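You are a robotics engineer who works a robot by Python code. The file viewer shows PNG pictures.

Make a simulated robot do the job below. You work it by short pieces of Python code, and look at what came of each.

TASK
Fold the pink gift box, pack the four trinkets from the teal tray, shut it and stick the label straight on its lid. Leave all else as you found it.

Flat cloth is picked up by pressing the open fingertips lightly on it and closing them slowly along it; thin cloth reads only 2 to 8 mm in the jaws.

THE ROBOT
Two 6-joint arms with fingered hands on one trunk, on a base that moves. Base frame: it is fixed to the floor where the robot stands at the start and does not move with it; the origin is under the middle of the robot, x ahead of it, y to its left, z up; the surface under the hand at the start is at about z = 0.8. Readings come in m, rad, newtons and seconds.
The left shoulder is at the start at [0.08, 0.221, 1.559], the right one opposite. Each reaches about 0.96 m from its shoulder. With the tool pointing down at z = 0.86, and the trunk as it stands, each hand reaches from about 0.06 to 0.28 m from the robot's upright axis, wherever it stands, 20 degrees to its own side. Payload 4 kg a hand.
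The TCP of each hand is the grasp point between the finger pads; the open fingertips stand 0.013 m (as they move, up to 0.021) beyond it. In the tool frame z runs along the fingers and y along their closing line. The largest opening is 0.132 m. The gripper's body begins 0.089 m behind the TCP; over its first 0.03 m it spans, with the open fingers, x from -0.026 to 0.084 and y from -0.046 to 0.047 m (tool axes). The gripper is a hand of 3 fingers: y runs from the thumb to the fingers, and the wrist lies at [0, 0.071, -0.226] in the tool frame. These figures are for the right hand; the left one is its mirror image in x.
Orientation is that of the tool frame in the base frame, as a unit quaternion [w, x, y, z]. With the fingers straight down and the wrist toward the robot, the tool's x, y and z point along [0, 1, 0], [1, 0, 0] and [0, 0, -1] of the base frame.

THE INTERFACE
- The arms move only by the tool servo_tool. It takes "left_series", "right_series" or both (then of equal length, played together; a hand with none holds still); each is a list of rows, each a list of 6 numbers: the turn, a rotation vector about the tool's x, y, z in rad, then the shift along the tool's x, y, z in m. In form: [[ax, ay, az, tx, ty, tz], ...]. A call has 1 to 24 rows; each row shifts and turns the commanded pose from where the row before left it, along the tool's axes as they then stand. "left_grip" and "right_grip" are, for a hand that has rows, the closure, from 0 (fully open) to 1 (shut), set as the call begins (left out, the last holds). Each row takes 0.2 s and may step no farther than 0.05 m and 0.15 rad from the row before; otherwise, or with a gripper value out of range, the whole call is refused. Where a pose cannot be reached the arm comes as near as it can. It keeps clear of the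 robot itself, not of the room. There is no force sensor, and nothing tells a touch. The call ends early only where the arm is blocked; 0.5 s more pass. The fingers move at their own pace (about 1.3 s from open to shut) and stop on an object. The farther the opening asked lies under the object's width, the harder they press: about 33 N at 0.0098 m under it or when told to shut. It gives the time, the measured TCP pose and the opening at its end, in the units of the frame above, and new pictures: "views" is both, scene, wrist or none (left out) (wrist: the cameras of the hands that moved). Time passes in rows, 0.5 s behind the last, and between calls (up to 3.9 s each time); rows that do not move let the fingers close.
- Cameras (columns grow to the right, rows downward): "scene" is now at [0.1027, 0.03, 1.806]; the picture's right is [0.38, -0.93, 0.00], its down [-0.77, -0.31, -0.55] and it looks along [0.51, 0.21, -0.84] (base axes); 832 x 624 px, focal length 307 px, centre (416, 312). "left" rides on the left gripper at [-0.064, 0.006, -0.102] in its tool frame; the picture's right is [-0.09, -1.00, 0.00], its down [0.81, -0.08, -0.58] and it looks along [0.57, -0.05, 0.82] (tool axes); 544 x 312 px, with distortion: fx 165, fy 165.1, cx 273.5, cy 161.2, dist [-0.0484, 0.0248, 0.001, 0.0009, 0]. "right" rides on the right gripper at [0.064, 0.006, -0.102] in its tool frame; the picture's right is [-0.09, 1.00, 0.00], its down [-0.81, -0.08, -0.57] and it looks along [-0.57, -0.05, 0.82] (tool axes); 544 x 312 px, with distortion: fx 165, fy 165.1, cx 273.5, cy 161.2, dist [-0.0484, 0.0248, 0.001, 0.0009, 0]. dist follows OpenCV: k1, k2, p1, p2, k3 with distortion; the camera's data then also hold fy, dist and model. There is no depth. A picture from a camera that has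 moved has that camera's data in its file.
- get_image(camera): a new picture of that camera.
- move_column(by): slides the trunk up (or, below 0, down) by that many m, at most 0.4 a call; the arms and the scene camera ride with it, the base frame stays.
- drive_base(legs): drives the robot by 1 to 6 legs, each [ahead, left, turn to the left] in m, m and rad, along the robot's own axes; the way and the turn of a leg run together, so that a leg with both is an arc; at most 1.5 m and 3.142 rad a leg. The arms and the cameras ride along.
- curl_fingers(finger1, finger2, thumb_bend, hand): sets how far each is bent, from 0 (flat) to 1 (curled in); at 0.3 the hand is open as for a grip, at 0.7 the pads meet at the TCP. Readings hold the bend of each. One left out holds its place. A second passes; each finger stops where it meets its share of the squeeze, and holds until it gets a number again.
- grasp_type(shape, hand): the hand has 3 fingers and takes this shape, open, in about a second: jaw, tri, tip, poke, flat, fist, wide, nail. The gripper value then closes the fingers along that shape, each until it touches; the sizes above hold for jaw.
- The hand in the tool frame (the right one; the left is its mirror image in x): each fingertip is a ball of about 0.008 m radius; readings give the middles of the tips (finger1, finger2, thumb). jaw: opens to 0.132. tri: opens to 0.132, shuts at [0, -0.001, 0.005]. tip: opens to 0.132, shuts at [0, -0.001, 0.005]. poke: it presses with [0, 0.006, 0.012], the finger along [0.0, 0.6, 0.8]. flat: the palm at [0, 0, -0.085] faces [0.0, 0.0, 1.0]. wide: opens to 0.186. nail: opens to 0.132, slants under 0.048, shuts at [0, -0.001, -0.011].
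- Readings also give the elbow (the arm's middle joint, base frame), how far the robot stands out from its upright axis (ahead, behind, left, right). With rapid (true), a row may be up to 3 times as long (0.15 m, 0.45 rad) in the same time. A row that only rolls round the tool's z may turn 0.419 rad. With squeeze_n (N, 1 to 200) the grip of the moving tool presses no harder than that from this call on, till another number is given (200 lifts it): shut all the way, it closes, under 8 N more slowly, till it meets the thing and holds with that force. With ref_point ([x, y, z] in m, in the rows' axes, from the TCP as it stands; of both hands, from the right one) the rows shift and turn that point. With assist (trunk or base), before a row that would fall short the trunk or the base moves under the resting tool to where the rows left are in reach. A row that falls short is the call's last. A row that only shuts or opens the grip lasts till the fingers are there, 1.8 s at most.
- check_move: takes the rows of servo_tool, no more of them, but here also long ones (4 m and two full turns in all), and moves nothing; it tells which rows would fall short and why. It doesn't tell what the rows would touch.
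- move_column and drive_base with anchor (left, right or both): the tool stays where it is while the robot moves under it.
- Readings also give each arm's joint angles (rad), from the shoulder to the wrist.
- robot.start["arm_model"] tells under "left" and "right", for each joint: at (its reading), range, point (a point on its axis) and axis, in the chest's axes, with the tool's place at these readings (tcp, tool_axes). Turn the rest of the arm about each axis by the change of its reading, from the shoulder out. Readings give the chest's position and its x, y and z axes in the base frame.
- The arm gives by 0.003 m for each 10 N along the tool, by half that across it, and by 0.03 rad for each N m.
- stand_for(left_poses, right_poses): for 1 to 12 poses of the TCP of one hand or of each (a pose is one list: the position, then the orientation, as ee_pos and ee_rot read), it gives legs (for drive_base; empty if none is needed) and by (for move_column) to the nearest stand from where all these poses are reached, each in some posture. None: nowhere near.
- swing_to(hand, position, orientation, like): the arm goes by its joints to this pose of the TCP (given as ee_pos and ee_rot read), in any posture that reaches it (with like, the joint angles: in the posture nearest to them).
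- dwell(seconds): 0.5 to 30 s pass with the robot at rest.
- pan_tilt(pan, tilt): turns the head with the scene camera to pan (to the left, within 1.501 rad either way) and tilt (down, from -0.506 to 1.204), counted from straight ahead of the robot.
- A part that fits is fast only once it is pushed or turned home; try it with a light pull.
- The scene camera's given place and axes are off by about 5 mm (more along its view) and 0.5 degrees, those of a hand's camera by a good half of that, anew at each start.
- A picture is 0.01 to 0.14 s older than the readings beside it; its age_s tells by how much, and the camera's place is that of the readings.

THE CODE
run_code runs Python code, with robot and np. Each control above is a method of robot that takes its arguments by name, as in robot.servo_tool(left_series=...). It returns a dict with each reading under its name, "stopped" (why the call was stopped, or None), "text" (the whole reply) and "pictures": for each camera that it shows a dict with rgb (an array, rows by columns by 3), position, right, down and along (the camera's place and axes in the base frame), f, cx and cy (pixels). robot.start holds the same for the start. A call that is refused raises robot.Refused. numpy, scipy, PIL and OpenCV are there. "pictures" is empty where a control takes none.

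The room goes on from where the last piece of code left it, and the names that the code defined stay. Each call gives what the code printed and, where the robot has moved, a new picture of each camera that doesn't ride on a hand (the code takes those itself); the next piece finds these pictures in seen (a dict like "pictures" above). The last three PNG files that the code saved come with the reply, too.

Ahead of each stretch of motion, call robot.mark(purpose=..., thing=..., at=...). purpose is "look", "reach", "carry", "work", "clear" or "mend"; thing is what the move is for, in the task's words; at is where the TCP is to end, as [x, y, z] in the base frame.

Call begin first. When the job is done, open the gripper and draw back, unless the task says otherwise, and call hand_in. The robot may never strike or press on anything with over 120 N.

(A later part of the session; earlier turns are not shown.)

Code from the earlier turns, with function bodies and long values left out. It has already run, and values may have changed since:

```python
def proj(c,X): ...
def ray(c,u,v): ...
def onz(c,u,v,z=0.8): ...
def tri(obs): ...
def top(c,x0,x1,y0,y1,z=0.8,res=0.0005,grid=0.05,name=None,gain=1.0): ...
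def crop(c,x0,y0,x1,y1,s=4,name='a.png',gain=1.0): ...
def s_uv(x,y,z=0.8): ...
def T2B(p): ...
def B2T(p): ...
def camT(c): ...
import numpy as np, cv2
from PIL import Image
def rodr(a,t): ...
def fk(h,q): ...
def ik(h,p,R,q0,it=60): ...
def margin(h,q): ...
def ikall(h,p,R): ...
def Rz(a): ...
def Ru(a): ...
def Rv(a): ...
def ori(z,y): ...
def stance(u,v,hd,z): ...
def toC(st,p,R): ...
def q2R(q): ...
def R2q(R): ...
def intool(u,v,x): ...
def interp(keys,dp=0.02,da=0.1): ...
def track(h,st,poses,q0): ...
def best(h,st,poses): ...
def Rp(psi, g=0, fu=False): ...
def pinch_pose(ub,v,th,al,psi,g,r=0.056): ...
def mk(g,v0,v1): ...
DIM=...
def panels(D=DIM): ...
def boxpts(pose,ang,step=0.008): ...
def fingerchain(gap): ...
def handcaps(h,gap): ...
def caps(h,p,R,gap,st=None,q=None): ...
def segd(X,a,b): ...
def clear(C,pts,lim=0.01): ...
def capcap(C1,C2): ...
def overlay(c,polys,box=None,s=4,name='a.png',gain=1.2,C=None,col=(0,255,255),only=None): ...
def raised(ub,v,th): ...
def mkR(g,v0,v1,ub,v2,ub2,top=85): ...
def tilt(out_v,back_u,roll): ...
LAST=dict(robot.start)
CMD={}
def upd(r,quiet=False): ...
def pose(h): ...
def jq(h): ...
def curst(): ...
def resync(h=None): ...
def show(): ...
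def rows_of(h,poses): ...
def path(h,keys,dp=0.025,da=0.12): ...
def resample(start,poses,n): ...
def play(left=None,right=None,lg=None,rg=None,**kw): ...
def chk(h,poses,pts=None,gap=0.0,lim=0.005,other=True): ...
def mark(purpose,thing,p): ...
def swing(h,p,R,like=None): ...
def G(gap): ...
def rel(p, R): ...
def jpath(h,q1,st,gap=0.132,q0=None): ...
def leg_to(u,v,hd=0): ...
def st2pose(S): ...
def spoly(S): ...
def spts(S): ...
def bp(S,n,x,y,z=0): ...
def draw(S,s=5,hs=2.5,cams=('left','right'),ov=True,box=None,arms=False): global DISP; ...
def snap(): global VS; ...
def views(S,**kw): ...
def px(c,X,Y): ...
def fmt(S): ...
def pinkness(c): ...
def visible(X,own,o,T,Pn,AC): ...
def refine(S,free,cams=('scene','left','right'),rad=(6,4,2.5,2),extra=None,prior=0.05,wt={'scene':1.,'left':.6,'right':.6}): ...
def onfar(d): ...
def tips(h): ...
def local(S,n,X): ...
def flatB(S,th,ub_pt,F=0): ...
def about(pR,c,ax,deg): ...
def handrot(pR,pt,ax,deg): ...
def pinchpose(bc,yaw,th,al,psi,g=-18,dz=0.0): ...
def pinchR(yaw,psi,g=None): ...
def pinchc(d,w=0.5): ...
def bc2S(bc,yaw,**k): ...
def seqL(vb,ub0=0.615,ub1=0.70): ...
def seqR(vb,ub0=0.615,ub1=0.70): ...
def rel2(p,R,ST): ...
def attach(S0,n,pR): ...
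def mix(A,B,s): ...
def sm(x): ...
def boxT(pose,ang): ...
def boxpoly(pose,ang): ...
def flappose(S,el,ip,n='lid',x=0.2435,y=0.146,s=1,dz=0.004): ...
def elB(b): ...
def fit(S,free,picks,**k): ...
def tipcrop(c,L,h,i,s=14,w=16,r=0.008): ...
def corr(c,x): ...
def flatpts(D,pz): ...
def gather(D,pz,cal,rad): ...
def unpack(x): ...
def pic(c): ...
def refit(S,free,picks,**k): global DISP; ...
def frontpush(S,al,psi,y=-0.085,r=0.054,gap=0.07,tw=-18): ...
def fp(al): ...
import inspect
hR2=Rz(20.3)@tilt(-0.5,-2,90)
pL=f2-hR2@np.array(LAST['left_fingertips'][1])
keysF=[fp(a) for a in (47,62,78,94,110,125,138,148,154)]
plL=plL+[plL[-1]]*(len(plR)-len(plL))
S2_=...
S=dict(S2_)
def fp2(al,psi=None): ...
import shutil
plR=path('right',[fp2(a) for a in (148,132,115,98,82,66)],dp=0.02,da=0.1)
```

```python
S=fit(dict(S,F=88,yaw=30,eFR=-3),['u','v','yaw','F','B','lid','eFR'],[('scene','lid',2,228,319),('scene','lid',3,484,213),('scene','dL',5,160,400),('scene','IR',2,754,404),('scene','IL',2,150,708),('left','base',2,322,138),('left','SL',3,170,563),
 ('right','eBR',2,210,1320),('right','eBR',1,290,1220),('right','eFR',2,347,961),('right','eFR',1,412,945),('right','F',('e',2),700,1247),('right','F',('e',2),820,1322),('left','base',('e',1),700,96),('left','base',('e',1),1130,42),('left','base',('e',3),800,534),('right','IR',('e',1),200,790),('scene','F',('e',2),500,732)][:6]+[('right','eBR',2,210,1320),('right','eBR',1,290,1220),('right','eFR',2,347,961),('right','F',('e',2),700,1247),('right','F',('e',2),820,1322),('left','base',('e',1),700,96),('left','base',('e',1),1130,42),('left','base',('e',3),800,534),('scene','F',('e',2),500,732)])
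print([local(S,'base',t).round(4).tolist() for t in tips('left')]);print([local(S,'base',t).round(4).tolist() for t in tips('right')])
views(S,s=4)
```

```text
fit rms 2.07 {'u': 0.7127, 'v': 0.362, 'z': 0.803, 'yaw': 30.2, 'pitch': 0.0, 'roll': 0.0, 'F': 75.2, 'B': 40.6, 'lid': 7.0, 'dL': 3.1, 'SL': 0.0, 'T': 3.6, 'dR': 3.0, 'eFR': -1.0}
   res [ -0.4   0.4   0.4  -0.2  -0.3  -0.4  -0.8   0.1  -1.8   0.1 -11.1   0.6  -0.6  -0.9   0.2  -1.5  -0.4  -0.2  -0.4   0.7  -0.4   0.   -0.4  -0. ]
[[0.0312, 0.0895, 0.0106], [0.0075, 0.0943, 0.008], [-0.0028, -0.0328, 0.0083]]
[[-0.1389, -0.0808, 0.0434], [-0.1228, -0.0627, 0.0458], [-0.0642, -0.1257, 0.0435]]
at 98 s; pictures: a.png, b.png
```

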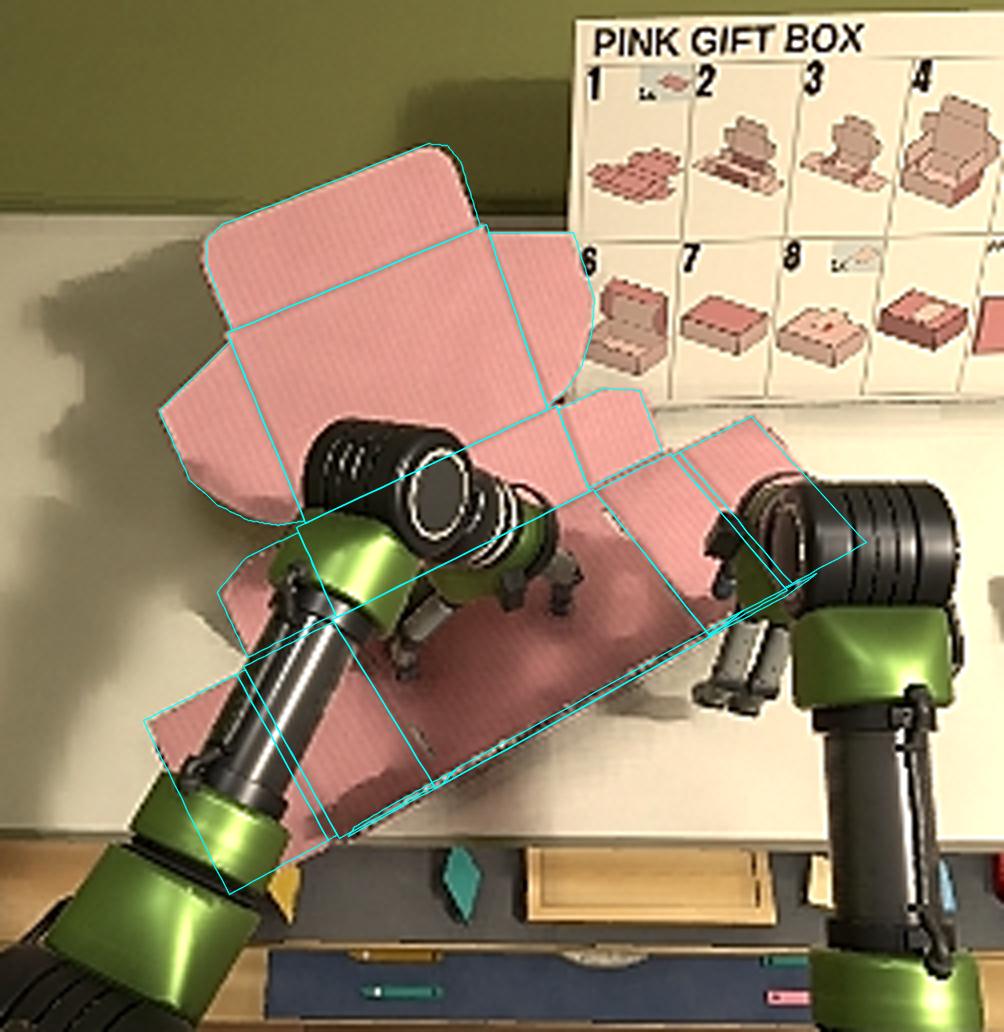

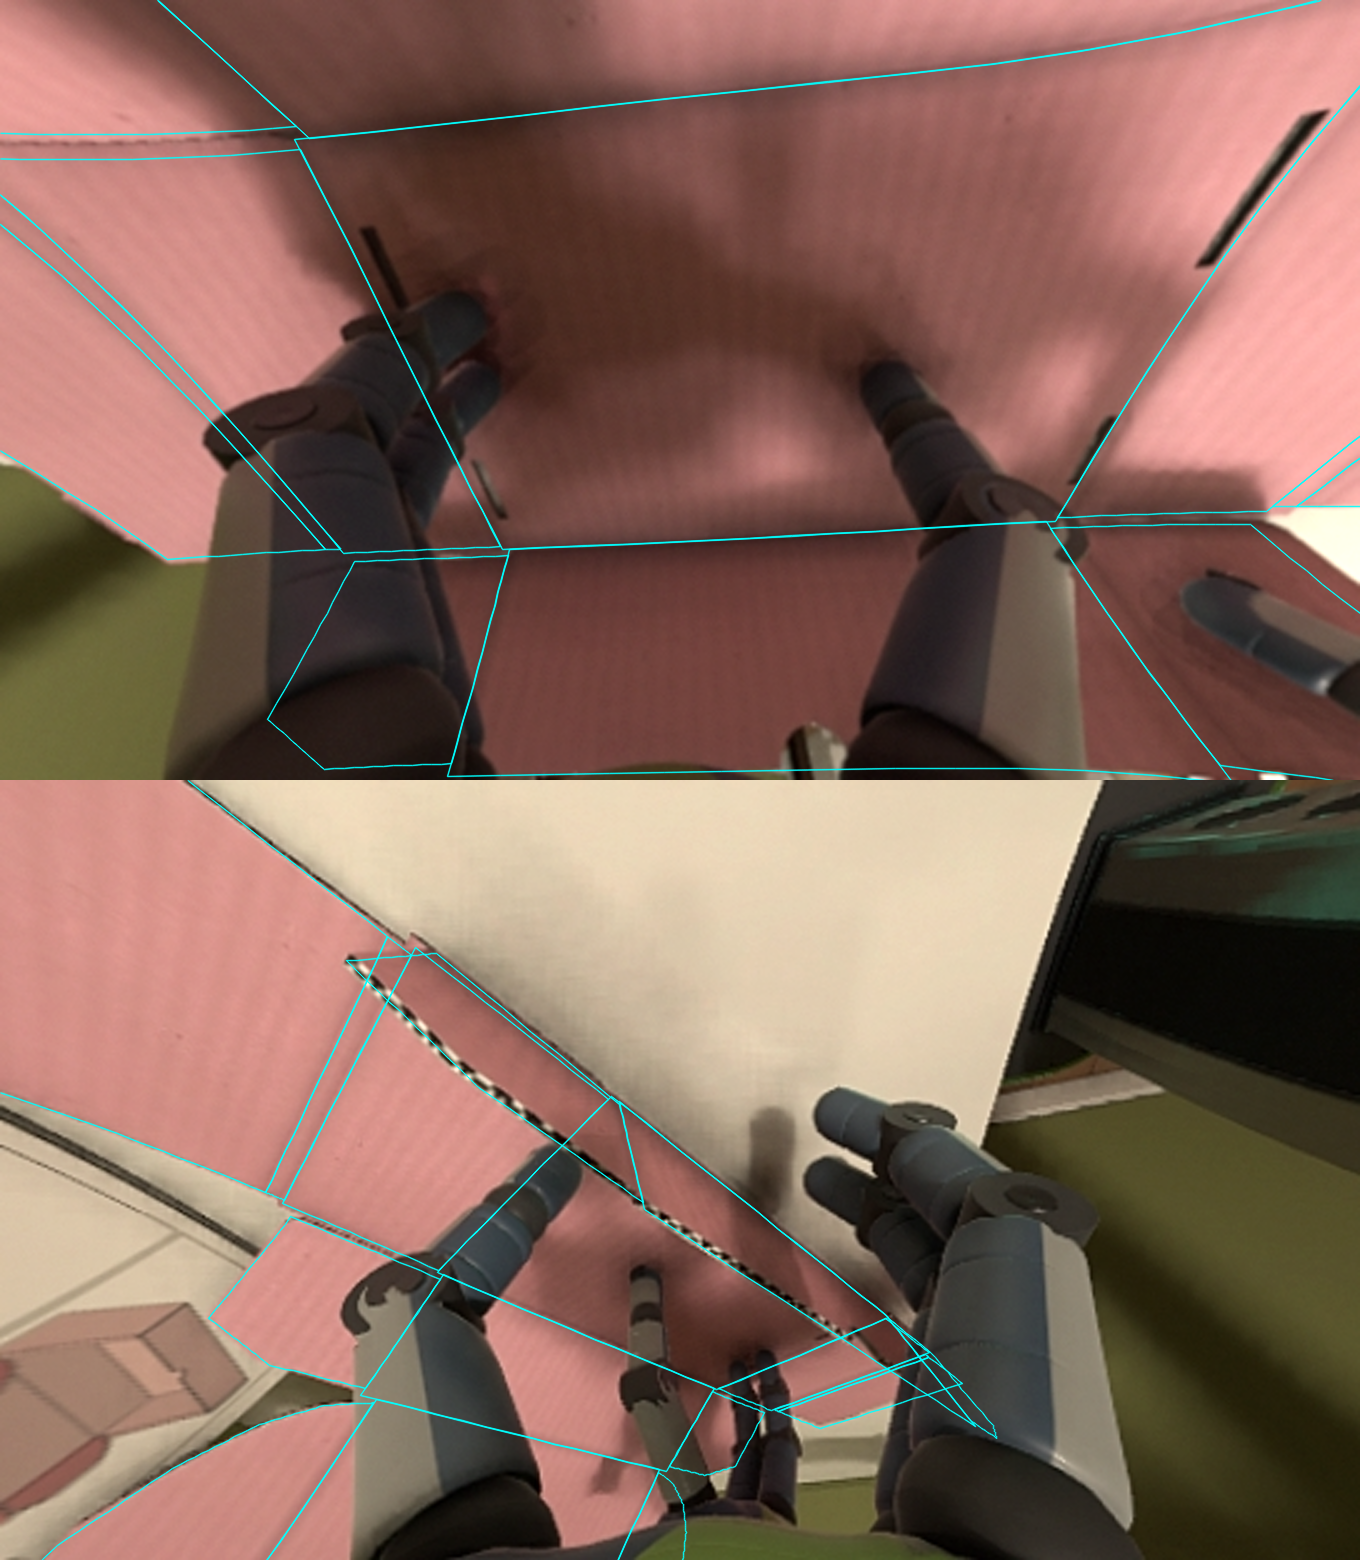

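```python
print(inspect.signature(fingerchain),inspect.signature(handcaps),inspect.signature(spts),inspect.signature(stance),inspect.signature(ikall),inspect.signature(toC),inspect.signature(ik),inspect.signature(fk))
for g_ in (0,0.03,0.06,0.11,0.132): print(g_,np.round(fingerchain(g_),4).tolist())
for c_ in handcaps('left',0.06) if len(inspect.signature(handcaps).parameters)==2 else []: print([np.round(x,3).tolist() if isinstance(x,np.ndarray) else x for x in c_])
print(curst())
for c_ in caps('left',*pose('left'),0.11,curst(),jq('left')): print([np.round(x,3).tolist() if isinstance(x,np.ndarray) else x for x in c_])
print(spts(S).shape if hasattr(spts(S),'shape') else type(spts(S)))
print({k:(v if not isinstance(v,(list,dict)) or len(str(v))<200 else '...') for k,v in LAST.items() if k not in('pictures','text')})
print(LAST['text'][:1500])
```

```text
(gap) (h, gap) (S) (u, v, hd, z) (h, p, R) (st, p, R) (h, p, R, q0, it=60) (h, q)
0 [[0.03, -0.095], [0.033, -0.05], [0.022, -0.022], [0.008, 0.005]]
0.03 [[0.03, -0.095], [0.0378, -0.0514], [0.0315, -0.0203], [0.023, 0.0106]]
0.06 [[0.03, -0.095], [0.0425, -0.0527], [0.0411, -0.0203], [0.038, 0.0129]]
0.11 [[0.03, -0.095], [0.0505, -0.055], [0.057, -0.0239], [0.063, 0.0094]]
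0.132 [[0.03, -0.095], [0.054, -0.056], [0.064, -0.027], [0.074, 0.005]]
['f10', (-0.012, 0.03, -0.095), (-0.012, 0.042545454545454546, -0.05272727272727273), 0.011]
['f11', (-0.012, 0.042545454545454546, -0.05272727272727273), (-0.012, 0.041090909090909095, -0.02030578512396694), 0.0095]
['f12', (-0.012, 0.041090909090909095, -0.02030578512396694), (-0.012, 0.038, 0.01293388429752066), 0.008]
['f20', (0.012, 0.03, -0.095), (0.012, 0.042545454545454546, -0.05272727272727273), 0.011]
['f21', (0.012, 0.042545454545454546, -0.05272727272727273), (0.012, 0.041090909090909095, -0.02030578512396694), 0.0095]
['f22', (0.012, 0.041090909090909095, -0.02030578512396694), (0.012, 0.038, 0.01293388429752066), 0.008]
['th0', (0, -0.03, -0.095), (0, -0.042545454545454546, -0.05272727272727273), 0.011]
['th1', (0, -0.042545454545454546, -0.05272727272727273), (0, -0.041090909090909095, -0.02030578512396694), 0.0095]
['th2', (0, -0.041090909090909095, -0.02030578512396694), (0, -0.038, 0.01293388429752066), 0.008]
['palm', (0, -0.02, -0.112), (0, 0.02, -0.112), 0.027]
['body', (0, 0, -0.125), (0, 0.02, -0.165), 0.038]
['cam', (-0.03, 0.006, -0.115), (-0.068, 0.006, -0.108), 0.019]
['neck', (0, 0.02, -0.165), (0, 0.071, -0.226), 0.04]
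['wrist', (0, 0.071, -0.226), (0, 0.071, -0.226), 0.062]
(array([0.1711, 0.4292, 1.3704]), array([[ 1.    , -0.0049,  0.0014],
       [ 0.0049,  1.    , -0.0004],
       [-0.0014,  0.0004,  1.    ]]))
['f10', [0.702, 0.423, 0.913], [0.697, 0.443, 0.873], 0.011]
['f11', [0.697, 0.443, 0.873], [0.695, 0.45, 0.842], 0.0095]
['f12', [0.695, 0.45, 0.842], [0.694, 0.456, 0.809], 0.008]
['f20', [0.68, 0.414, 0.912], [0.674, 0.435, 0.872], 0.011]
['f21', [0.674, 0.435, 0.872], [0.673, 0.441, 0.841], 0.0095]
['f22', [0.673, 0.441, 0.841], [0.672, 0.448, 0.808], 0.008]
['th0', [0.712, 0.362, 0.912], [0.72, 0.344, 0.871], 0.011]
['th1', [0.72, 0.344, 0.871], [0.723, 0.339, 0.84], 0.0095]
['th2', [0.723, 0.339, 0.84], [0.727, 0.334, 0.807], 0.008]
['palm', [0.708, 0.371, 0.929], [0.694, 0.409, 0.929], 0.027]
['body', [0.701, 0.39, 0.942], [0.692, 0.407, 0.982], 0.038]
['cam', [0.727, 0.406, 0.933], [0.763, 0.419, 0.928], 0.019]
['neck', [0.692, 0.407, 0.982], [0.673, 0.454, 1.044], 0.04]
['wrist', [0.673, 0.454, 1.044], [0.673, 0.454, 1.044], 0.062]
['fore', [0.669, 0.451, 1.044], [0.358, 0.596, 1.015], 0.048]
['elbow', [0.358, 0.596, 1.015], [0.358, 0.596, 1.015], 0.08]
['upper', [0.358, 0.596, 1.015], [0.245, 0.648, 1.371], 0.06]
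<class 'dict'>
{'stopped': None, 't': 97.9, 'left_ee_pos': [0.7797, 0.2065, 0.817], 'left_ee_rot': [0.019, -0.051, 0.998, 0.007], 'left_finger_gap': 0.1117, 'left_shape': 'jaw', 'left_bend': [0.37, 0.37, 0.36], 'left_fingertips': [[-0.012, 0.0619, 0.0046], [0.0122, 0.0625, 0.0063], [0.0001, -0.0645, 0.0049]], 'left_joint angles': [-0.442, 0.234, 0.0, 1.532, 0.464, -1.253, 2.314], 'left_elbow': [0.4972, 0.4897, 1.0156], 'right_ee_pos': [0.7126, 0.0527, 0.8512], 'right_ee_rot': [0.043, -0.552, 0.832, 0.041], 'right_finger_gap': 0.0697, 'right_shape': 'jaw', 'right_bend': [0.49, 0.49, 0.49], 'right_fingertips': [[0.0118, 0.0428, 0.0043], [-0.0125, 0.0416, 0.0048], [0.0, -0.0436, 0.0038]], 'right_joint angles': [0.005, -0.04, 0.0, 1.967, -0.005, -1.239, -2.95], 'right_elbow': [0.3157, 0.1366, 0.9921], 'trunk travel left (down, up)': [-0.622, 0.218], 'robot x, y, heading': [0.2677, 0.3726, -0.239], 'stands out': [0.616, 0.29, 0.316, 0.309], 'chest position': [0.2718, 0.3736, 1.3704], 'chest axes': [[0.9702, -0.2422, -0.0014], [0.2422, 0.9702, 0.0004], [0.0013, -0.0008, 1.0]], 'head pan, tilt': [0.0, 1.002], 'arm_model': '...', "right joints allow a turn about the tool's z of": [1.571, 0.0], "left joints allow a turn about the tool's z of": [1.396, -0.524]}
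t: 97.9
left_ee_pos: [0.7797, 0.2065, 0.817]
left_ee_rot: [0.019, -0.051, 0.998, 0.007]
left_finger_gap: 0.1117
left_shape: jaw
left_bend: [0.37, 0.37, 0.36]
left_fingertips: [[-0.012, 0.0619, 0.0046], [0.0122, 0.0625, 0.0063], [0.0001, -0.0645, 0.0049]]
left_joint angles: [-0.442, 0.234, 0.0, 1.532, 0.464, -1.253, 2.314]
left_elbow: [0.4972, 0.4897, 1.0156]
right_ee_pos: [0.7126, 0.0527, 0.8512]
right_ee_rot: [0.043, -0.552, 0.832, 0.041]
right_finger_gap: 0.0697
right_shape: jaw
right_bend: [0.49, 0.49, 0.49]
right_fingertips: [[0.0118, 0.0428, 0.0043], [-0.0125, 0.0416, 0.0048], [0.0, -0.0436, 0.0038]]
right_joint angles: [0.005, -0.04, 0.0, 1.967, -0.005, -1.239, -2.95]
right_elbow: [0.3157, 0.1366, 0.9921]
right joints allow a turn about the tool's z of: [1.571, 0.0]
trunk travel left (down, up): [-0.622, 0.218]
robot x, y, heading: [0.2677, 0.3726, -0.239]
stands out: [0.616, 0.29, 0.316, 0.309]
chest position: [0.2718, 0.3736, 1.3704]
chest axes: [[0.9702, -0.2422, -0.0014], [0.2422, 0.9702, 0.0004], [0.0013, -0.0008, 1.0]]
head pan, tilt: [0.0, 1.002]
at 98 s; pictures: none, as the robot has not moved
```

```python
def intool_pt(h,X,Y,xpl):
    c=VS[h];p,R=pose(h);pp=px(h,X,Y);d=ray(c,pp) if len(inspect.signature(ray).parameters)==2 else ray(c,*pp)
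    d=np.array(d[1] if isinstance(d,tuple) else d);o=np.array(c['position'])
    o=R.T@(o-p);d=R.T@d;t=(xpl-o[0])/d[0];return (o+t*d).round(4)
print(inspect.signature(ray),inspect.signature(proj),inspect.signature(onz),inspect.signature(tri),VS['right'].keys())
for nm,X,Y,xp in [('ftip',838,1112,0.012),('fdist',918,1118,0.021),('fprox',1030,1197,0.023),('ttip',556,1170,0),('tprox',400,1300,0.011)]:
    print('R .07',nm,intool_pt('right',X,Y,xp))
for nm,X,Y,xp in [('ftip',462,318,-0.012),('fdist',388,322,-0.021),('fprox',282,412,-0.023),('ttip',887,386,0),('tprox',1005,497,-0.011)]:
    print('L .11',nm,intool_pt('left',X,Y,xp))
sp=spts(S);print({k:v.shape for k,v in sp.items()})
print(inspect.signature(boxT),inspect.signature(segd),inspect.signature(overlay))
```

```text
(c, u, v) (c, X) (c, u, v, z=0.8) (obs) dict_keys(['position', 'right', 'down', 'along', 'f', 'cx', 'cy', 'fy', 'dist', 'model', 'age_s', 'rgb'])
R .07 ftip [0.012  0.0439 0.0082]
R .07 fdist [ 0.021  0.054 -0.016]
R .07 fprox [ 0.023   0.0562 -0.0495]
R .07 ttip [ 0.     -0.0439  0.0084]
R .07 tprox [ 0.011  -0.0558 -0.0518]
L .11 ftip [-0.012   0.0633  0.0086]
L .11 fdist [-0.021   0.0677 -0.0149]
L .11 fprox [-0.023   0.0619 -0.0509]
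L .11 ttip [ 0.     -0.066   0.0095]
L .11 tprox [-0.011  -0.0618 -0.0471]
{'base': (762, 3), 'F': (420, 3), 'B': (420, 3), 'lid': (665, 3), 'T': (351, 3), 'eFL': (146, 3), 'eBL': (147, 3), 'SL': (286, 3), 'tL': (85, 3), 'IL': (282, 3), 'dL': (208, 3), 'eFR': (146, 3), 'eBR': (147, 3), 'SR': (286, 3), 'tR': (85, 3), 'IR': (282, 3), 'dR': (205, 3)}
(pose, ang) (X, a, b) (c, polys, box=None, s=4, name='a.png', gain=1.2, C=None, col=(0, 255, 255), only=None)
at 98 s; pictures: none, as the robot has not moved
```

```python
lib7='''
def fingerchain(gap):
    gs=[0,0.07,0.11,0.132]
    return np.array([[0.03,-0.095],[np.interp(gap,gs,[0.036,0.054,0.061,0.063]),-0.05],[np.interp(gap,gs,[0.024,0.053,0.068,0.075]),np.interp(gap,gs,[-0.018,-0.018,-0.019,-0.021])],[0.008+gap/2,0.005]])
PN=panels(DIM)
def polyd(P2,poly):
    poly=np.array(poly);n=len(poly);D=np.full(len(P2),9.);sg=[]
    for i in range(n):
        a,b=poly[i],poly[(i+1)%n];e=b-a;t=np.clip((P2-a)@e/(e@e),0,1);D=np.minimum(D,np.linalg.norm(P2-a-t[:,None]*e,axis=1));sg.append(e[0]*(P2-a)[:,1]-e[1]*(P2-a)[:,0])
    sg=np.array(sg);ins=(sg>=0).all(0)|(sg<=0).all(0);D[ins]=0;return D
def obst(X):
    o={}
    o['table']=np.where(X[:,2]>0.801,np.hypot(np.maximum(0.553-X[:,0],0),X[:,2]-0.801),np.maximum(0.553-X[:,0],X[:,2]-0.801))
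    n=np.array([np.cos(np.radians(28)),0,-np.sin(np.radians(28))]);e=np.array([n[2]*-1,0,n[0]]);Y=X-np.array([0.928,0,0.801])
    o['card']=np.sqrt((Y@n)**2+np.maximum(np.maximum(X[:,1]-0.318,-0.10-X[:,1]),0)**2+np.maximum(Y@e-0.30,0)**2)
    o['wall']=0.90-X[:,1]
    lo,hi=np.array([0.585,-0.13,0.8]),np.array([0.725,0.0,0.875]);o['disp']=np.linalg.norm(np.maximum(np.maximum(lo-X,X-hi),0),axis=1)
    return o
def gaps(C,S,lim=0.008):
    T,_=boxT(st2pose(S),S);out={}
    for nm,a,b,r in C:
        X=np.linspace(np.array(a),np.array(b),max(2,int(np.linalg.norm(np.array(a)-np.array(b))/0.004)+1))
        for n,(R,t) in T.items():
            L=(X-t)@R;d=np.hypot(polyd(L[:,:2],PN[n][3]),np.maximum(abs(L[:,2]+0.0015)-0.0015,0)).min()-r
            if d<lim: out[(nm,n)]=d
        for n,d in obst(X).items():
            if d.min()-r<lim: out[(nm,n)]=d.min()-r
    return out
def seqchk(h,poses,states,gp,lim=0.008,st=None,q0=None,other=None,quiet=False):
    st=st or curst();q0=jq(h) if q0 is None else q0;qs=[];err=0;res={};oc=(9,)
    for i,(p,R) in enumerate(poses):
        r=ik(h,*toC(st,p,R),q0);q=r[0];err=max(err,r[1]);q0=q;qs.append(q)
        g=gp[i] if hasattr(gp,'__len__') else gp;Si=states[i] if isinstance(states,list) else states
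        C=caps(h,p,R,g,st,q)
        for k,d in gaps(C,Si,lim).items(): res.setdefault(k,[]).append((i,d))
        if other is not None:
            o=capcap(C,other[i] if isinstance(other[0][0],(list,tuple)) else other)
            if o[0]<oc[0]: oc=tuple(o)+(i,)
    qs=np.array(qs)
    if not quiet:
        print(h,len(poses),'rows; ikerr %.4f'%err,'margin',np.min([margin(h,q) for q in qs],axis=0).round(2),'max step %.2f'%(abs(np.diff(qs,axis=0)).max() if len(qs)>1 else 0),'other',oc,'q end',qs[-1].round(2))
        for k,v in sorted(res.items(),key=lambda kv:kv[1][0][0]):
            i,d=min(v,key=lambda x:x[1]);print('   ',k,'rows %d-%d min %.1f mm at %d'%(v[0][0],v[-1][0],d*1000,i))
    return qs
def sketch(items,name='s.png',S0=None,sc=900,cols=3,W=560,Hh=400,view='yz'):
    rows_=(len(items)+cols-1)//cols;im=np.full((rows_*Hh,cols*W,3),255,np.uint8)
    for k,it in enumerate(items):
        Si,Cs=it[0],it[1];vw=it[2] if len(it)>2 else view;B=S0 or Si;Q=Rz(B['yaw']);o=np.array([B['u'],B['v'],0.803]);sub=np.full((Hh,W,3),255,np.uint8)
        def f(X):
            L=(np.atleast_2d(X)-o)@Q
            if vw=='yz': return np.c_[W*0.62-sc*L[:,1],Hh*0.85-sc*L[:,2]]
            if vw=='yzR': return np.c_[W*0.38-sc*L[:,1],Hh*0.85-sc*L[:,2]]
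            if vw=='xz': return np.c_[W*0.5+sc*L[:,0],Hh*0.85-sc*L[:,2]]
            return np.c_[W*(0.62 if vw=='xy' else 0.38)-sc*L[:,1],Hh*0.55-sc*L[:,0]]
        for C,col in zip(Cs,[(120,170,120),(130,130,200)]):
            ov=sub.copy()
            for nm,a,b,r in C:
                A,B_=f(a)[0].astype(int),f(b)[0].astype(int);cv2.line(ov,tuple(map(int,A)),tuple(map(int,B_)),(200,150,90) if nm[:2]=='th' else (60,60,60) if nm=='cam' else col,max(1,int(2*r*sc)),cv2.LINE_AA)
            sub=cv2.addWeighted(ov,0.55,sub,0.45,0)
        for n,P in spoly(Si).items(): cv2.polylines(sub,[f(P).astype(np.int32)],True,(220,40,90),1,cv2.LINE_AA)
        if vw[:2]=='xy':
            for a,b in [((0.553,0.88,.8),(0.553,-0.4,.8)),((0.928,0.318,.8),(0.94,-0.1,.8)),((0.3,0.9,.8),(1.2,0.9,.8))]: cv2.polylines(sub,[f(np.array([a,b])).astype(np.int32)],False,(0,0,0),1)
        cv2.putText(sub,str(k),(5,20),0,0.6,(0,0,0),1);cv2.rectangle(sub,(0,0),(W-1,Hh-1),(0,0,0),1)
        im[k//cols*Hh:(k//cols+1)*Hh,k%cols*W:(k%cols+1)*W]=sub
    Image.fromarray(im).save(name)
def HC(h,pR,g,st=None,q=None):
    st=st or curst();q=ik(h,*toC(st,*pR),jq(h) if q is None else q)[0];return caps(h,pR[0],pR[1],g,st,q)
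def BX(S,x,y,z): return np.array([S['u'],S['v'],0.803])+Rz(S['yaw'])@np.array([x,y,z])
'''
exec(lib7)
print(ik('left',*toC(curst(),*pose('left')),jq('left')),margin('left',jq('left')))
print(gaps(HC('left',pose('left'),0.11),S));print(gaps(HC('right',pose('right'),0.07),S,0.02))
print([np.round(x,3).tolist() if isinstance(x,np.ndarray) else x for x in HC('left',pose('left'),0.11)[1]])
it=[(S,[HC('left',pose('left'),0.11),HC('right',pose('right'),0.07)],v_) for v_ in('yz','xz','xy')]
sketch(it)
print([ (j['range']) for j in robot.start['arm_model']['left']['joints']] if 'joints' in robot.start['arm_model']['left'] else robot.start['arm_model']['left'])
```

```text
(array([-0.4334,  0.2418,  1.5178,  0.4715, -1.2524,  2.3054]), np.float64(3.5530093646068913e-05)) [1.4255 1.3859 1.0336 2.3983 0.7541 0.688 ]
{('f12', 'base'): np.float64(0.0022271067000995196), ('f12', 'table'): np.float64(0.004227106700099521), ('f22', 'base'): np.float64(0.001298880397191178), ('f22', 'table'): np.float64(0.00329888039719118), ('th2', 'base'): np.float64(0.0002452145363182126), ('th2', 'table'): np.float64(0.0022452145363182144)}
{('th2', 'F'): np.float64(0.017180109240244813), ('th2', 'eFR'): np.float64(0.01523144756118899)}
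['f11', [0.693, 0.453, 0.868], [0.692, 0.46, 0.837], 0.0095]
{'at': [0.54367, 0.47665, 0.0, 0.85748, -0.36268, -1.9319, -0.56723], 'range': [[-1.8675, 1.8675], [-1.15192, 2.16421], [0.0, 0.0], [0.03491, 2.56563], [-2.86234, 2.86234], [-2.00713, 2.00713], [-3.00197, 3.00197]], 'point': [[0.0749, 0.2182, 0.1043], [0.0752, 0.2184, 0.0007], [0.1197, 0.2453, -0.0991], [0.2523, 0.3253, -0.3144], [0.3359, 0.3759, -0.3766], [0.5295, 0.4929, -0.4304], [0.4848, 0.493, -0.4842]], 'axis': [[-0.0031, -0.0016, 1.0], [0.5174, -0.8558, 0.0003], [0.0, 0.0, 0.0], [0.5174, -0.8558, 0.0003], [-0.8326, -0.5033, 0.2312], [0.4136, -0.8426, -0.3449], [0.6388, -0.0014, 0.7693]], 'slides': [False, False, False, False, False, False, False], 'tcp': [0.46, 0.4934, -0.6563], 'tool_axes': [[-0.0003, 1.0, 0.002], [1.0, 0.0002, 0.0051], [0.0051, 0.002, -1.0]]}
at 98 s; pictures: s.png
```

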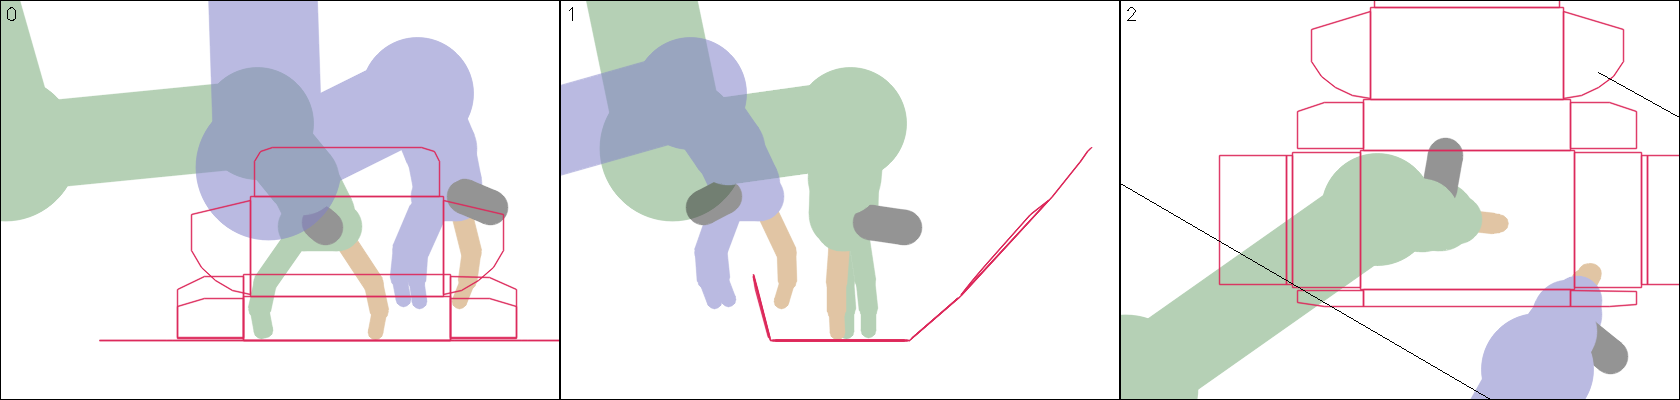

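```python
def Rb(S,az,el,roll,s=1):
    """rear of hand: az deg from outward (s*y) toward the front, el deg above horizontal; roll 0 fingers up/inward, 90 fingers to the back"""
    a,e,r=np.radians([az,el,roll]);rear=np.array([-np.sin(a)*np.cos(e),s*np.cos(a)*np.cos(e),np.sin(e)])
    up=np.array([np.sin(a)*np.sin(e),-s*np.cos(a)*np.sin(e),np.cos(e)]);bk=np.array([np.cos(a),s*np.sin(a),0])
    return Rz(S['yaw'])@ori(-rear,up*np.cos(r)+bk*np.sin(r))
def at(X,R,pt): return (np.array(X)-R@np.array(pt),R)
def FT(g,x=0): return [x,0.008+g/2,0.005]
def TT(g): return [0,-0.009-g/2,0.004]
def tryplace(Sx,st,verbose=True):
    q=jq('left');out=[]
    seq=[('flap40',flappose(dict(Sx,B=40),29,12,x=0.23,y=0.14)),('flap90',flappose(dict(Sx,B=90),5,15,x=0.23,y=0.14)),('flap140',flappose(dict(Sx,B=138,lid=10),-8,10,x=0.23,y=0.14)),('flap72',flappose(dict(Sx,B=72),12,15,x=0.23,y=0.14)),
      ('earB0',at(BX(Sx,0.10,0.17,0.035),Rb(Sx,10,30,90),FT(0.03))),('earB1',at(BX(Sx,0.03,0.07,0.035),Rb(Sx,0,35,90),FT(0.03))),
      ('earF0',at(BX(Sx,-0.10,0.17,0.035),Rb(Sx,0,30,90),TT(0.03))),('earF1',at(BX(Sx,-0.035,0.07,0.035),Rb(Sx,0,35,90),TT(0.03))),
      ('under',at(BX(Sx,-0.05,0.26,-0.025),Rb(Sx,15,12,75),FT(0.06))),('s45',at(BX(Sx,-0.04,0.225,0.095),Rb(Sx,10,20,30),FT(0.06))),('s90',at(BX(Sx,-0.03,0.13,0.14),Rb(Sx,0,30,0),FT(0.06))),
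      ('i45',at(BX(Sx,-0.02,0.08,0.125),Rb(Sx,0,38,0),FT(0.06))),('i90',at(BX(Sx,-0.02,0.065,0.088),Rb(Sx,0,55,0),FT(0.06))),('pinch',at(BX(Sx,-0.02,0.1,0.035),Rb(Sx,0,90,0),FT(0.01)))]
    prev=CMD['left']
    for nm,pR in seq:
        for P_ in interp([prev,pR],0.03,0.15)[1:]: q,e=ik('left',*toC(st,*P_),q)
        prev=pR;C=caps('left',*pR,0.04,st,q);mv=max(max(c[1][1],c[2][1])+c[3] for c in C);lo=min(obst(np.array([c[1],c[2]]))['table'].min()-c[3] for c in C[9:])
        print('%8s'%nm,q.round(2),'err %.3f'%e,'minmarg %.2f'%margin('left',q).min(),'maxv %.3f'%mv,'table %.3f'%lo)
for Sx in (dict(S),dict(S,u=0.675,v=0.345,yaw=24)):
    print(Sx['u'],Sx['yaw']);tryplace(Sx,curst())
```

```text
0.7127322779473014 30.2330250031518
  flap40 [ 0.27  0.2   1.39  1.55 -1.6   0.79] err 0.000 minmarg 0.41 maxv 0.835 table 0.118
  flap90 [ 0.21  0.    1.75  1.33 -1.9   0.15] err 0.000 minmarg 0.11 maxv 0.795 table 0.147
 flap140 [ 0.02 -0.31  1.97  0.81 -1.58 -0.64] err 0.000 minmarg 0.43 maxv 0.727 table 0.073
  flap72 [ 0.25  0.1   1.6   1.47 -1.85  0.39] err 0.000 minmarg 0.16 maxv 0.817 table 0.145
   earB0 [ 0.24  0.02  1.53  1.16 -1.85  0.22] err 0.000 minmarg 0.16 maxv 0.805 table 0.064
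   earB1 [-0.06  0.06  1.53  1.11 -1.77  0.35] err 0.000 minmarg 0.24 maxv 0.725 table 0.074
   earF0 [ 0.1  -0.27  1.81  1.15 -1.88  0.19] err 0.000 minmarg 0.13 maxv 0.740 table 0.071
   earF1 [-0.09  0.02  1.58  1.12 -1.75  0.37] err 0.000 minmarg 0.26 maxv 0.725 table 0.073
   under [ 0.53 -0.41  1.54  1.07 -1.82 -0.64] err 0.000 minmarg 0.18 maxv 0.804 table 0.082
     s45 [ 0.27 -0.48  2.11  0.67 -1.69 -0.77] err 0.000 minmarg 0.31 maxv 0.767 table 0.102
     s90 [-0.11 -0.23  2.17  0.28 -1.72 -0.86] err 0.000 minmarg 0.28 maxv 0.734 table 0.123
     i45 [-0.27 -0.07  2.05  0.15 -1.83 -0.73] err 0.000 minmarg 0.18 maxv 0.726 table 0.126
     i90 [-0.39  0.07  1.9  -0.06 -2.04 -0.68] err 0.000 minmarg -0.03 maxv 0.708 table 0.126
   pinch [-0.55  0.34  1.46 -0.46 -2.38 -0.74] err 0.000 minmarg -0.37 maxv 0.708 table 0.127
0.675 24
  flap40 [ 0.23  0.21  1.38  1.56 -1.67  0.79] err 0.000 minmarg 0.34 maxv 0.819 table 0.118
  flap90 [ 0.19  0.01  1.74  1.34 -1.98  0.13] err 0.000 minmarg 0.03 maxv 0.785 table 0.147
 flap140 [ 0.03 -0.32  1.98  0.81 -1.66 -0.72] err 0.000 minmarg 0.34 maxv 0.726 table 0.079
  flap72 [ 0.22  0.1   1.6   1.48 -1.92  0.38] err 0.000 minmarg 0.08 maxv 0.805 table 0.145
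   earB0 [ 0.21  0.02  1.53  1.14 -1.93  0.18] err 0.000 minmarg 0.08 maxv 0.796 table 0.064
   earB1 [-0.1   0.04  1.56  1.11 -1.84  0.32] err 0.000 minmarg 0.16 maxv 0.724 table 0.074
   earF0 [ 0.11 -0.27  1.82  1.13 -1.99  0.14] err 0.000 minmarg 0.02 maxv 0.742 table 0.076
   earF1 [-0.12  0.    1.6   1.11 -1.82  0.34] err 0.000 minmarg 0.19 maxv 0.724 table 0.073
   under [ 0.58 -0.38  1.53  0.98 -1.95 -0.71] err 0.000 minmarg 0.06 maxv 0.818 table 0.088
     s45 [ 0.32 -0.46  2.1   0.66 -1.79 -0.89] err 0.000 minmarg 0.22 maxv 0.777 table 0.108
     s90 [-0.11 -0.25  2.19  0.31 -1.75 -0.96] err 0.000 minmarg 0.26 maxv 0.735 table 0.124
     i45 [-0.29 -0.11  2.09  0.17 -1.84 -0.81] err 0.000 minmarg 0.17 maxv 0.730 table 0.126
     i90 [-0.43  0.02  1.96 -0.06 -2.05 -0.75] err 0.000 minmarg -0.04 maxv 0.709 table 0.126
   pinch [-0.61  0.28  1.55 -0.5  -2.38 -0.81] err 0.000 minmarg -0.37 maxv 0.708 table 0.127
at 98 s; pictures: none, as the robot has not moved
```

```python
def seqA(Sx):
    return [('flap40',flappose(dict(Sx,B=40),29,12,x=0.23,y=0.14)),('flap90',flappose(dict(Sx,B=90),5,15,x=0.23,y=0.14)),('flap140',flappose(dict(Sx,B=138,lid=10),-8,10,x=0.23,y=0.14)),('flap72',flappose(dict(Sx,B=72),12,15,x=0.23,y=0.14)),
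      ('earB0',at(BX(Sx,0.10,0.17,0.035),Rb(Sx,10,30,90),FT(0.03))),('earB1',at(BX(Sx,0.03,0.07,0.035),Rb(Sx,0,35,90),FT(0.03))),
      ('earF0',at(BX(Sx,-0.10,0.17,0.035),Rb(Sx,0,30,90),TT(0.03))),('earF1',at(BX(Sx,-0.035,0.07,0.035),Rb(Sx,0,35,90),TT(0.03)))]
def seqIn(Sx): return [('under',at(BX(Sx,-0.05,0.26,-0.025),Rb(Sx,15,12,75),FT(0.06))),('s45',at(BX(Sx,-0.04,0.225,0.095),Rb(Sx,10,20,30),FT(0.06))),('s90',at(BX(Sx,-0.03,0.13,0.14),Rb(Sx,0,30,0),FT(0.06))),
      ('i45',at(BX(Sx,-0.02,0.08,0.125),Rb(Sx,0,38,0),FT(0.06))),('i90',at(BX(Sx,-0.02,0.065,0.088),Rb(Sx,0,55,0),FT(0.06))),('pinch',at(BX(Sx,-0.02,0.1,0.035),Rb(Sx,90,80,-90),FT(0.01)))]
def seqOut(Sx): return [('under',at(BX(Sx,-0.03,0.26,-0.025),Rb(Sx,15,15,130),TT(0.06))),('s45',at(BX(Sx,-0.03,0.225,0.095),Rb(Sx,10,20,160),TT(0.06))),('s90',at(BX(Sx,-0.03,0.13,0.14),Rb(Sx,10,30,180),TT(0.06))),
      ('i45',at(BX(Sx,-0.02,0.08,0.125),Rb(Sx,10,38,170),TT(0.06))),('i90',at(BX(Sx,-0.02,0.065,0.088),Rb(Sx,20,52,165),TT(0.06))),('pinch',at(BX(Sx,-0.02,0.1,0.035),Rb(Sx,90,72,90),TT(0.01)))]
def tryseq(seq,st,h='left',prev=None,q=None,pr=True):
    prev=prev or CMD[h];q=jq(h) if q is None else q;q=ik(h,*toC(st,*prev),q)[0];o=[]
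    for nm,pR in seq:
        mx=0
        for P_ in interp([prev,pR],0.03,0.15)[1:]:
            q2,e=ik(h,*toC(st,*P_),q);mx=max(mx,abs(q2-q).max());q=q2
        prev=pR;C=caps(h,*pR,0.04,st,q);mv=max(max(c[1][1],c[2][1])+c[3] for c in C);lo=min(obst(np.array([c[1],c[2]]))['table'].min()-c[3] for c in C[9:])
        o.append('%s %.2f%s'%(nm,margin(h,q).min(),'!' if e>0.002 else ''))
        if pr: print('%8s'%nm,q.round(2),'err %.3f'%e,'minmarg %.2f'%margin(h,q).min(),'step %.2f'%mx,'maxv %.3f'%mv,'table %.3f'%lo)
    if not pr: print(' | '.join(o))
Sx=dict(S,u=0.68,v=0.35,yaw=28)
for du,dv,dz in [(0,0,0),(0,0,0.1),(0,0,0.2),(0,-0.12,0.1),(-0.08,0,0.1),(0,-0.2,0.15)]:
    st=stance(0.171+du,0.429+dv,0,1.37+dz);print(du,dv,dz);tryseq(seqA(Sx)+seqIn(Sx),st,pr=False)
print();tryseq(seqA(Sx)+seqOut(Sx),curst())
```

```text
0 0 0
flap40 0.38 | flap90 0.08 | flap140 0.43 | flap72 0.13 | earB0 0.12 | earB1 0.23 | earF0 0.11 | earF1 0.25 | under 0.10 | s45 0.30 | s90 0.30 | i45 0.18 | i90 -0.05 | pinch -0.37
0 0 0.1
flap40 0.38 | flap90 0.16 | flap140 0.62 | flap72 0.17 | earB0 0.26 | earB1 0.37 | earF0 0.24 | earF1 0.39 | under 0.28 | s45 0.51 | s90 0.58 | i45 0.48 | i90 0.24 | pinch -0.11
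0 0 0.2
flap40 -0.17! | flap90 -0.69 | flap140 -0.89 | flap72 -0.46 | earB0 -0.09 | earB1 -0.20 | earF0 -0.61 | earF1 -0.30 | under -0.00! | s45 0.73 | s90 0.86 | i45 0.76 | i90 0.54 | pinch 0.21
0 -0.12 0.1
flap40 0.16 | flap90 -0.11 | flap140 0.29 | flap72 -0.08 | earB0 0.04 | earB1 0.11 | earF0 -0.11 | earF1 0.12 | under 0.07 | s45 0.20 | s90 0.43 | i45 0.41 | i90 0.26 | pinch -0.03
-0.08 0 0.1
flap40 0.43 | flap90 0.21 | flap140 0.60 | flap72 0.23 | earB0 0.33 | earB1 0.39 | earF0 0.25 | earF1 0.40 | under 0.40 | s45 0.52 | s90 0.55 | i45 0.47 | i90 0.28 | pinch 0.01
0 -0.2 0.15
flap40 0.07! | flap90 -0.15 | flap140 0.25 | flap72 -0.10 | earB0 0.05! | earB1 -0.45 | earF0 -0.66 | earF1 -0.54 | under -0.08! | s45 0.23 | s90 0.47 | i45 0.50 | i90 0.43 | pinch 0.20

  flap40 [ 0.26  0.15  1.46  1.56 -1.63  0.81] err 0.000 minmarg 0.38 step 0.21 maxv 0.824 table 0.118
  flap90 [ 0.2  -0.05  1.8   1.34 -1.93  0.15] err 0.000 minmarg 0.08 step 0.11 maxv 0.786 table 0.147
 flap140 [ 0.   -0.36  2.01  0.81 -1.58 -0.67] err 0.000 minmarg 0.42 step 0.15 maxv 0.728 table 0.083
  flap72 [ 0.24  0.04  1.66  1.47 -1.87  0.4 ] err 0.000 minmarg 0.13 step 0.14 maxv 0.807 table 0.145
   earB0 [ 0.23 -0.03  1.59  1.15 -1.88  0.21] err 0.000 minmarg 0.13 step 0.06 maxv 0.796 table 0.064
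   earB1 [-0.09  0.    1.6   1.11 -1.78  0.36] err 0.000 minmarg 0.22 step 0.08 maxv 0.725 table 0.074
   earF0 [ 0.09 -0.32  1.86  1.14 -1.9   0.17] err 0.000 minmarg 0.11 step 0.07 maxv 0.736 table 0.080
   earF1 [-0.12 -0.03  1.64  1.12 -1.76  0.37] err 0.000 minmarg 0.25 step 0.08 maxv 0.726 table 0.073
   under [ 0.68 -0.16  1.13  1.48 -2.06  0.13] err 0.000 minmarg -0.06 step 0.12 maxv 0.861 table 0.025
     s45 [ 0.54 -0.4   1.69  1.84 -1.76  0.99] err 0.000 minmarg 0.25 step 0.24 maxv 0.818 table 0.082
     s90 [ 0.   -0.5   2.    1.84 -0.95  1.36] err 0.000 minmarg 0.56 step 0.21 maxv 0.727 table 0.127
     i45 [-0.13 -0.37  1.98  1.57 -0.89  1.47] err 0.000 minmarg 0.58 step 0.14 maxv 0.741 table 0.126
     i90 [-0.33 -0.35  2.03  1.05 -0.67  1.9 ] err 0.000 minmarg 0.53 step 0.30 maxv 0.758 table 0.119
   pinch [-0.59 -0.15  2.01  0.11 -1.11  2.52] err 0.000 minmarg 0.48 step 0.26 maxv 0.738 table 0.120
at 98 s; pictures: none, as the robot has not moved
```

```python
def holder(S,x,y,azb,lean,g,h='right',press=0.004):
    """spread hand on the flat: closing line at azimuth azb (box frame), leaned about that line"""
    a=np.radians(azb);ty=np.array([np.cos(a),np.sin(a),0]);R=Rz(S['yaw'])@rodr(ty,np.radians(lean))@ori([0,0,-1],ty)
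    T3=np.array([FT(g,0.012),FT(g,-0.012),TT(g)])@R.T
    if abs(lean)>1:
        lowf=T3[:2,2].min();ang=(lowf-T3[2,2])/(g+0.017);ax=np.cross(R[:,1],[0,0,-1.]);R=rodr(ax/np.linalg.norm(ax),ang)@R
        T3=np.array([FT(g,0.012),FT(g,-0.012),TT(g)])@R.T
    c=T3.mean(0)*0+(T3[np.argmin(T3[:2,2])]+T3[2])/2
    return BX(S,x,y,0.0076-press)-c,R
Sx=dict(S,u=0.675,v=0.355)
for lean in (0,-15,-22):
  for azb in (150,):
    hR_=holder(Sx,0,-0.238,azb,lean,0.09)
    T3=np.array([FT(.09,0.012),FT(.09,-0.012),TT(.09)])@hR_[1].T+hR_[0];print(lean,[local(Sx,'base',t).round(3).tolist() for t in T3])
    sts=[dict(Sx,B=b,lid=10) for b in range(40,141,10)]
    seqchk('right',[hR_]*len(sts),sts,0.09,lim=0.02)
```

```text
0 [[-0.049, -0.216, 0.003], [-0.037, -0.196, 0.003], [0.049, -0.26, 0.004]]
right 11 rows; ikerr 0.0000 margin [ 1.75  1.42  1.1   2.78  0.97 -0.27] max step 0.00 other (9,) q end [ 0.11  0.26  1.47  0.08 -1.04 -3.27]
    ('f11', 'tR') rows 0-10 min 19.7 mm at 0
    ('f11', 'IR') rows 0-10 min 17.1 mm at 0
    ('f11', 'table') rows 0-10 min 19.1 mm at 0
    ('f12', 'SR') rows 0-10 min 15.0 mm at 0
    ('f12', 'tR') rows 0-10 min 8.0 mm at 0
    ('f12', 'IR') rows 0-10 min -4.9 mm at 0
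    ('f12', 'table') rows 0-10 min -2.9 mm at 0
    ('f21', 'SR') rows 0-10 min 17.1 mm at 0
    ('f21', 'tR') rows 0-10 min 17.2 mm at 0
    ('f21', 'IR') rows 0-10 min 18.5 mm at 0
    ('f21', 'table') rows 0-10 min 19.1 mm at 0
    ('f22', 'SR') rows 0-10 min -4.3 mm at 0
    ('f22', 'tR') rows 0-10 min -4.9 mm at 0
    ('f22', 'IR') rows 0-10 min -2.1 mm at 0
    ('f22', 'table') rows 0-10 min -2.9 mm at 0
    ('th1', 'IR') rows 0-10 min 17.1 mm at 0
    ('th1', 'table') rows 0-10 min 19.1 mm at 0
    ('th2', 'IR') rows 0-10 min -4.9 mm at 0
    ('th2', 'table') rows 0-10 min -2.9 mm at 0
    ('body', 'dR') rows 7-8 min 11.2 mm at 7
    ('neck', 'dR') rows 7-8 min 7.4 mm at 7
    ('wrist', 'dR') rows 7-7 min 19.5 mm at 7
    ('fore', 'T') rows 8-9 min -0.0 mm at 9
    ('f20', 'dR') rows 9-10 min 14.3 mm at 10
    ('f21', 'dR') rows 10-10 min 18.9 mm at 10
-15 [[-0.049, -0.216, 0.004], [-0.037, -0.196, 0.01], [0.049, -0.26, 0.004]]
right 11 rows; ikerr 0.0000 margin [ 1.64  1.47  1.18  2.48  0.9  -0.34] max step 0.00 other (9,) q end [ 0.23  0.32  1.38  0.38 -1.11 -3.34]
    ('f11', 'IR') rows 0-10 min 17.1 mm at 0
    ('f11', 'table') rows 0-10 min 19.1 mm at 0
    ('f12', 'SR') rows 0-10 min 14.7 mm at 0
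    ('f12', 'tR') rows 0-10 min 7.9 mm at 0
    ('f12', 'IR') rows 0-10 min -4.4 mm at 0
    ('f12', 'table') rows 0-10 min -2.4 mm at 0
    ('f22', 'SR') rows 0-10 min 2.1 mm at 0
    ('f22', 'tR') rows 0-10 min 1.8 mm at 0
    ('f22', 'IR') rows 0-10 min 2.8 mm at 0
    ('f22', 'table') rows 0-10 min 3.8 mm at 0
    ('th1', 'IR') rows 0-10 min 15.6 mm at 0
    ('th1', 'table') rows 0-10 min 17.6 mm at 0
    ('th2', 'IR') rows 0-10 min -5.3 mm at 0
    ('th2', 'table') rows 0-10 min -3.3 mm at 0
-22 [[-0.049, -0.216, 0.004], [-0.038, -0.197, 0.013], [0.049, -0.26, 0.004]]
right 11 rows; ikerr 0.0000 margin [ 1.59  1.5   1.24  2.35  0.88 -0.37] max step 0.00 other (9,) q end [ 0.28  0.34  1.32  0.51 -1.13 -3.37]
    ('f11', 'IR') rows 0-10 min 16.2 mm at 0
    ('f11', 'table') rows 0-10 min 18.2 mm at 0
    ('f12', 'SR') rows 0-10 min 14.5 mm at 0
    ('f12', 'tR') rows 0-10 min 7.6 mm at 0
    ('f12', 'IR') rows 0-10 min -4.4 mm at 0
    ('f12', 'table') rows 0-10 min -2.4 mm at 0
    ('f22', 'SR') rows 0-10 min 5.0 mm at 0
    ('f22', 'tR') rows 0-10 min 4.6 mm at 0
    ('f22', 'IR') rows 0-10 min 5.2 mm at 0
    ('f22', 'table') rows 0-10 min 6.6 mm at 0
    ('th1', 'IR') rows 0-10 min 14.6 mm at 0
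    ('th1', 'table') rows 0-10 min 16.6 mm at 0
    ('th2', 'IR') rows 0-10 min -5.3 mm at 0
    ('th2', 'table') rows 0-10 min -3.3 mm at 0
at 98 s; pictures: none, as the robot has not moved
```

```python
def tryhold(Sx,x,y,azb,lean,g,st=None):
    st=st or curst();hR_=holder(Sx,x,y,azb,lean,g);q=jq('right')
    mid=[holder(Sx,x,y,a,0,g) for a in np.linspace(145,azb,5)]
    for P_ in interp([CMD['right']]+mid+[hR_],0.03,0.15)[1:]: q,e=ik('right',*toC(st,*P_),q)
    C=caps('right',*hR_,g,st,q);res={}
    for b in range(40,141,5):
        for k,d in gaps(C,dict(Sx,B=b,lid=10),0.03).items():
            if k[1] in('dR','T','lid','eBR','card','disp','eFR') and d<res.get(k,9): res[k]=d
    T3=np.array([FT(g,0.012),FT(g,-0.012),TT(g)])@hR_[1].T+hR_[0]
    print('yaw %d azb %d lean %d'%(Sx['yaw'],azb,lean),q.round(2),'m %.2f e %.3f'%(margin('right',q).min(),e),[local(Sx,'base',t).round(3).tolist() for t in T3],{k:round(v*1000) for k,v in res.items()})
for azb,lean in [(0,25),(-20,20),(-30,10),(-35,0),(-45,0),(-50,0)]: tryhold(Sx,0,-0.24,azb,lean,0.08 if azb>-40 else 0.07)
for azb,lean in [(150,0),(150,-12),(140,-12)]: tryhold(dict(S,u=0.645,v=0.36,yaw=14),0,-0.24,azb,lean,0.08)
```

```text
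yaw 30 azb 0 lean 25 [ 0.17  1.06  0.04 -0.14 -1.84 -0.85] m 0.01 e 0.025 [[0.048, -0.223, 0.014], [0.049, -0.245, 0.004], [-0.049, -0.235, 0.004]] {('cam', 'dR'): 28, ('f12', 'eBR'): 28}
yaw 30 azb -20 lean 20 [ 0.2   0.89  0.39  0.03 -2.   -0.5 ] m 0.01 e 0.000 [[0.051, -0.24, 0.012], [0.044, -0.262, 0.004], [-0.044, -0.218, 0.004]] {('cam', 'dR'): 18}
yaw 30 azb -30 lean 10 [ 0.16  0.76  0.65  0.04 -2.1  -0.21] m -0.09 e 0.000 [[0.051, -0.249, 0.008], [0.039, -0.269, 0.004], [-0.039, -0.211, 0.004]] {('cam', 'dR'): 3}
yaw 30 azb -35 lean 0 [ 0.12  0.79  0.61 -0.03 -2.1  -0.04] m -0.09 e 0.000 [[0.043, -0.263, 0.003], [0.029, -0.283, 0.003], [-0.043, -0.217, 0.004]] {('cam', 'dR'): 7}
yaw 30 azb -45 lean 0 [ 0.14  0.78  0.63  0.09 -2.1   0.14] m -0.09 e 0.000 [[0.035, -0.267, 0.003], [0.018, -0.283, 0.003], [-0.035, -0.213, 0.004]] {('cam', 'dR'): 14, ('th0', 'dR'): 27, ('th1', 'dR'): 29}
yaw 30 azb -50 lean 0 [ 0.15  0.77  0.65  0.15 -2.1   0.23] m -0.09 e 0.000 [[0.033, -0.269, 0.003], [0.014, -0.285, 0.003], [-0.033, -0.211, 0.004]] {('cam', 'dR'): 19, ('palm', 'dR'): 29, ('th0', 'dR'): 24, ('th1', 'dR'): 26}
yaw 14 azb 150 lean 0 [ 0.14  0.03  1.76 -0.1  -1.11 -2.99] m 0.01 e 0.000 [[-0.045, -0.221, 0.003], [-0.033, -0.2, 0.003], [0.045, -0.259, 0.004]] {('body', 'dR'): 13, ('neck', 'dR'): 9, ('wrist', 'dR'): 19, ('palm', 'dR'): 24, ('f20', 'dR'): 17, ('fore', 'T'): 23, ('f21', 'dR'): 21}
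yaw 14 azb 150 lean -12 [ 0.27  0.04  1.75  0.16 -1.12 -3.07] m -0.06 e 0.000 [[-0.045, -0.221, 0.004], [-0.033, -0.2, 0.009], [0.045, -0.259, 0.004]] {('f20', 'dR'): 27, ('f21', 'dR'): 28}
yaw 14 azb 140 lean -12 [ 0.24  0.03  1.77  0.02 -1.11 -2.84] m 0.16 e 0.000 [[-0.041, -0.213, 0.004], [-0.026, -0.195, 0.009], [0.041, -0.267, 0.004]] {('f20', 'dR'): 20, ('f21', 'dR'): 22}
at 98 s; pictures: none, as the robot has not moved
```

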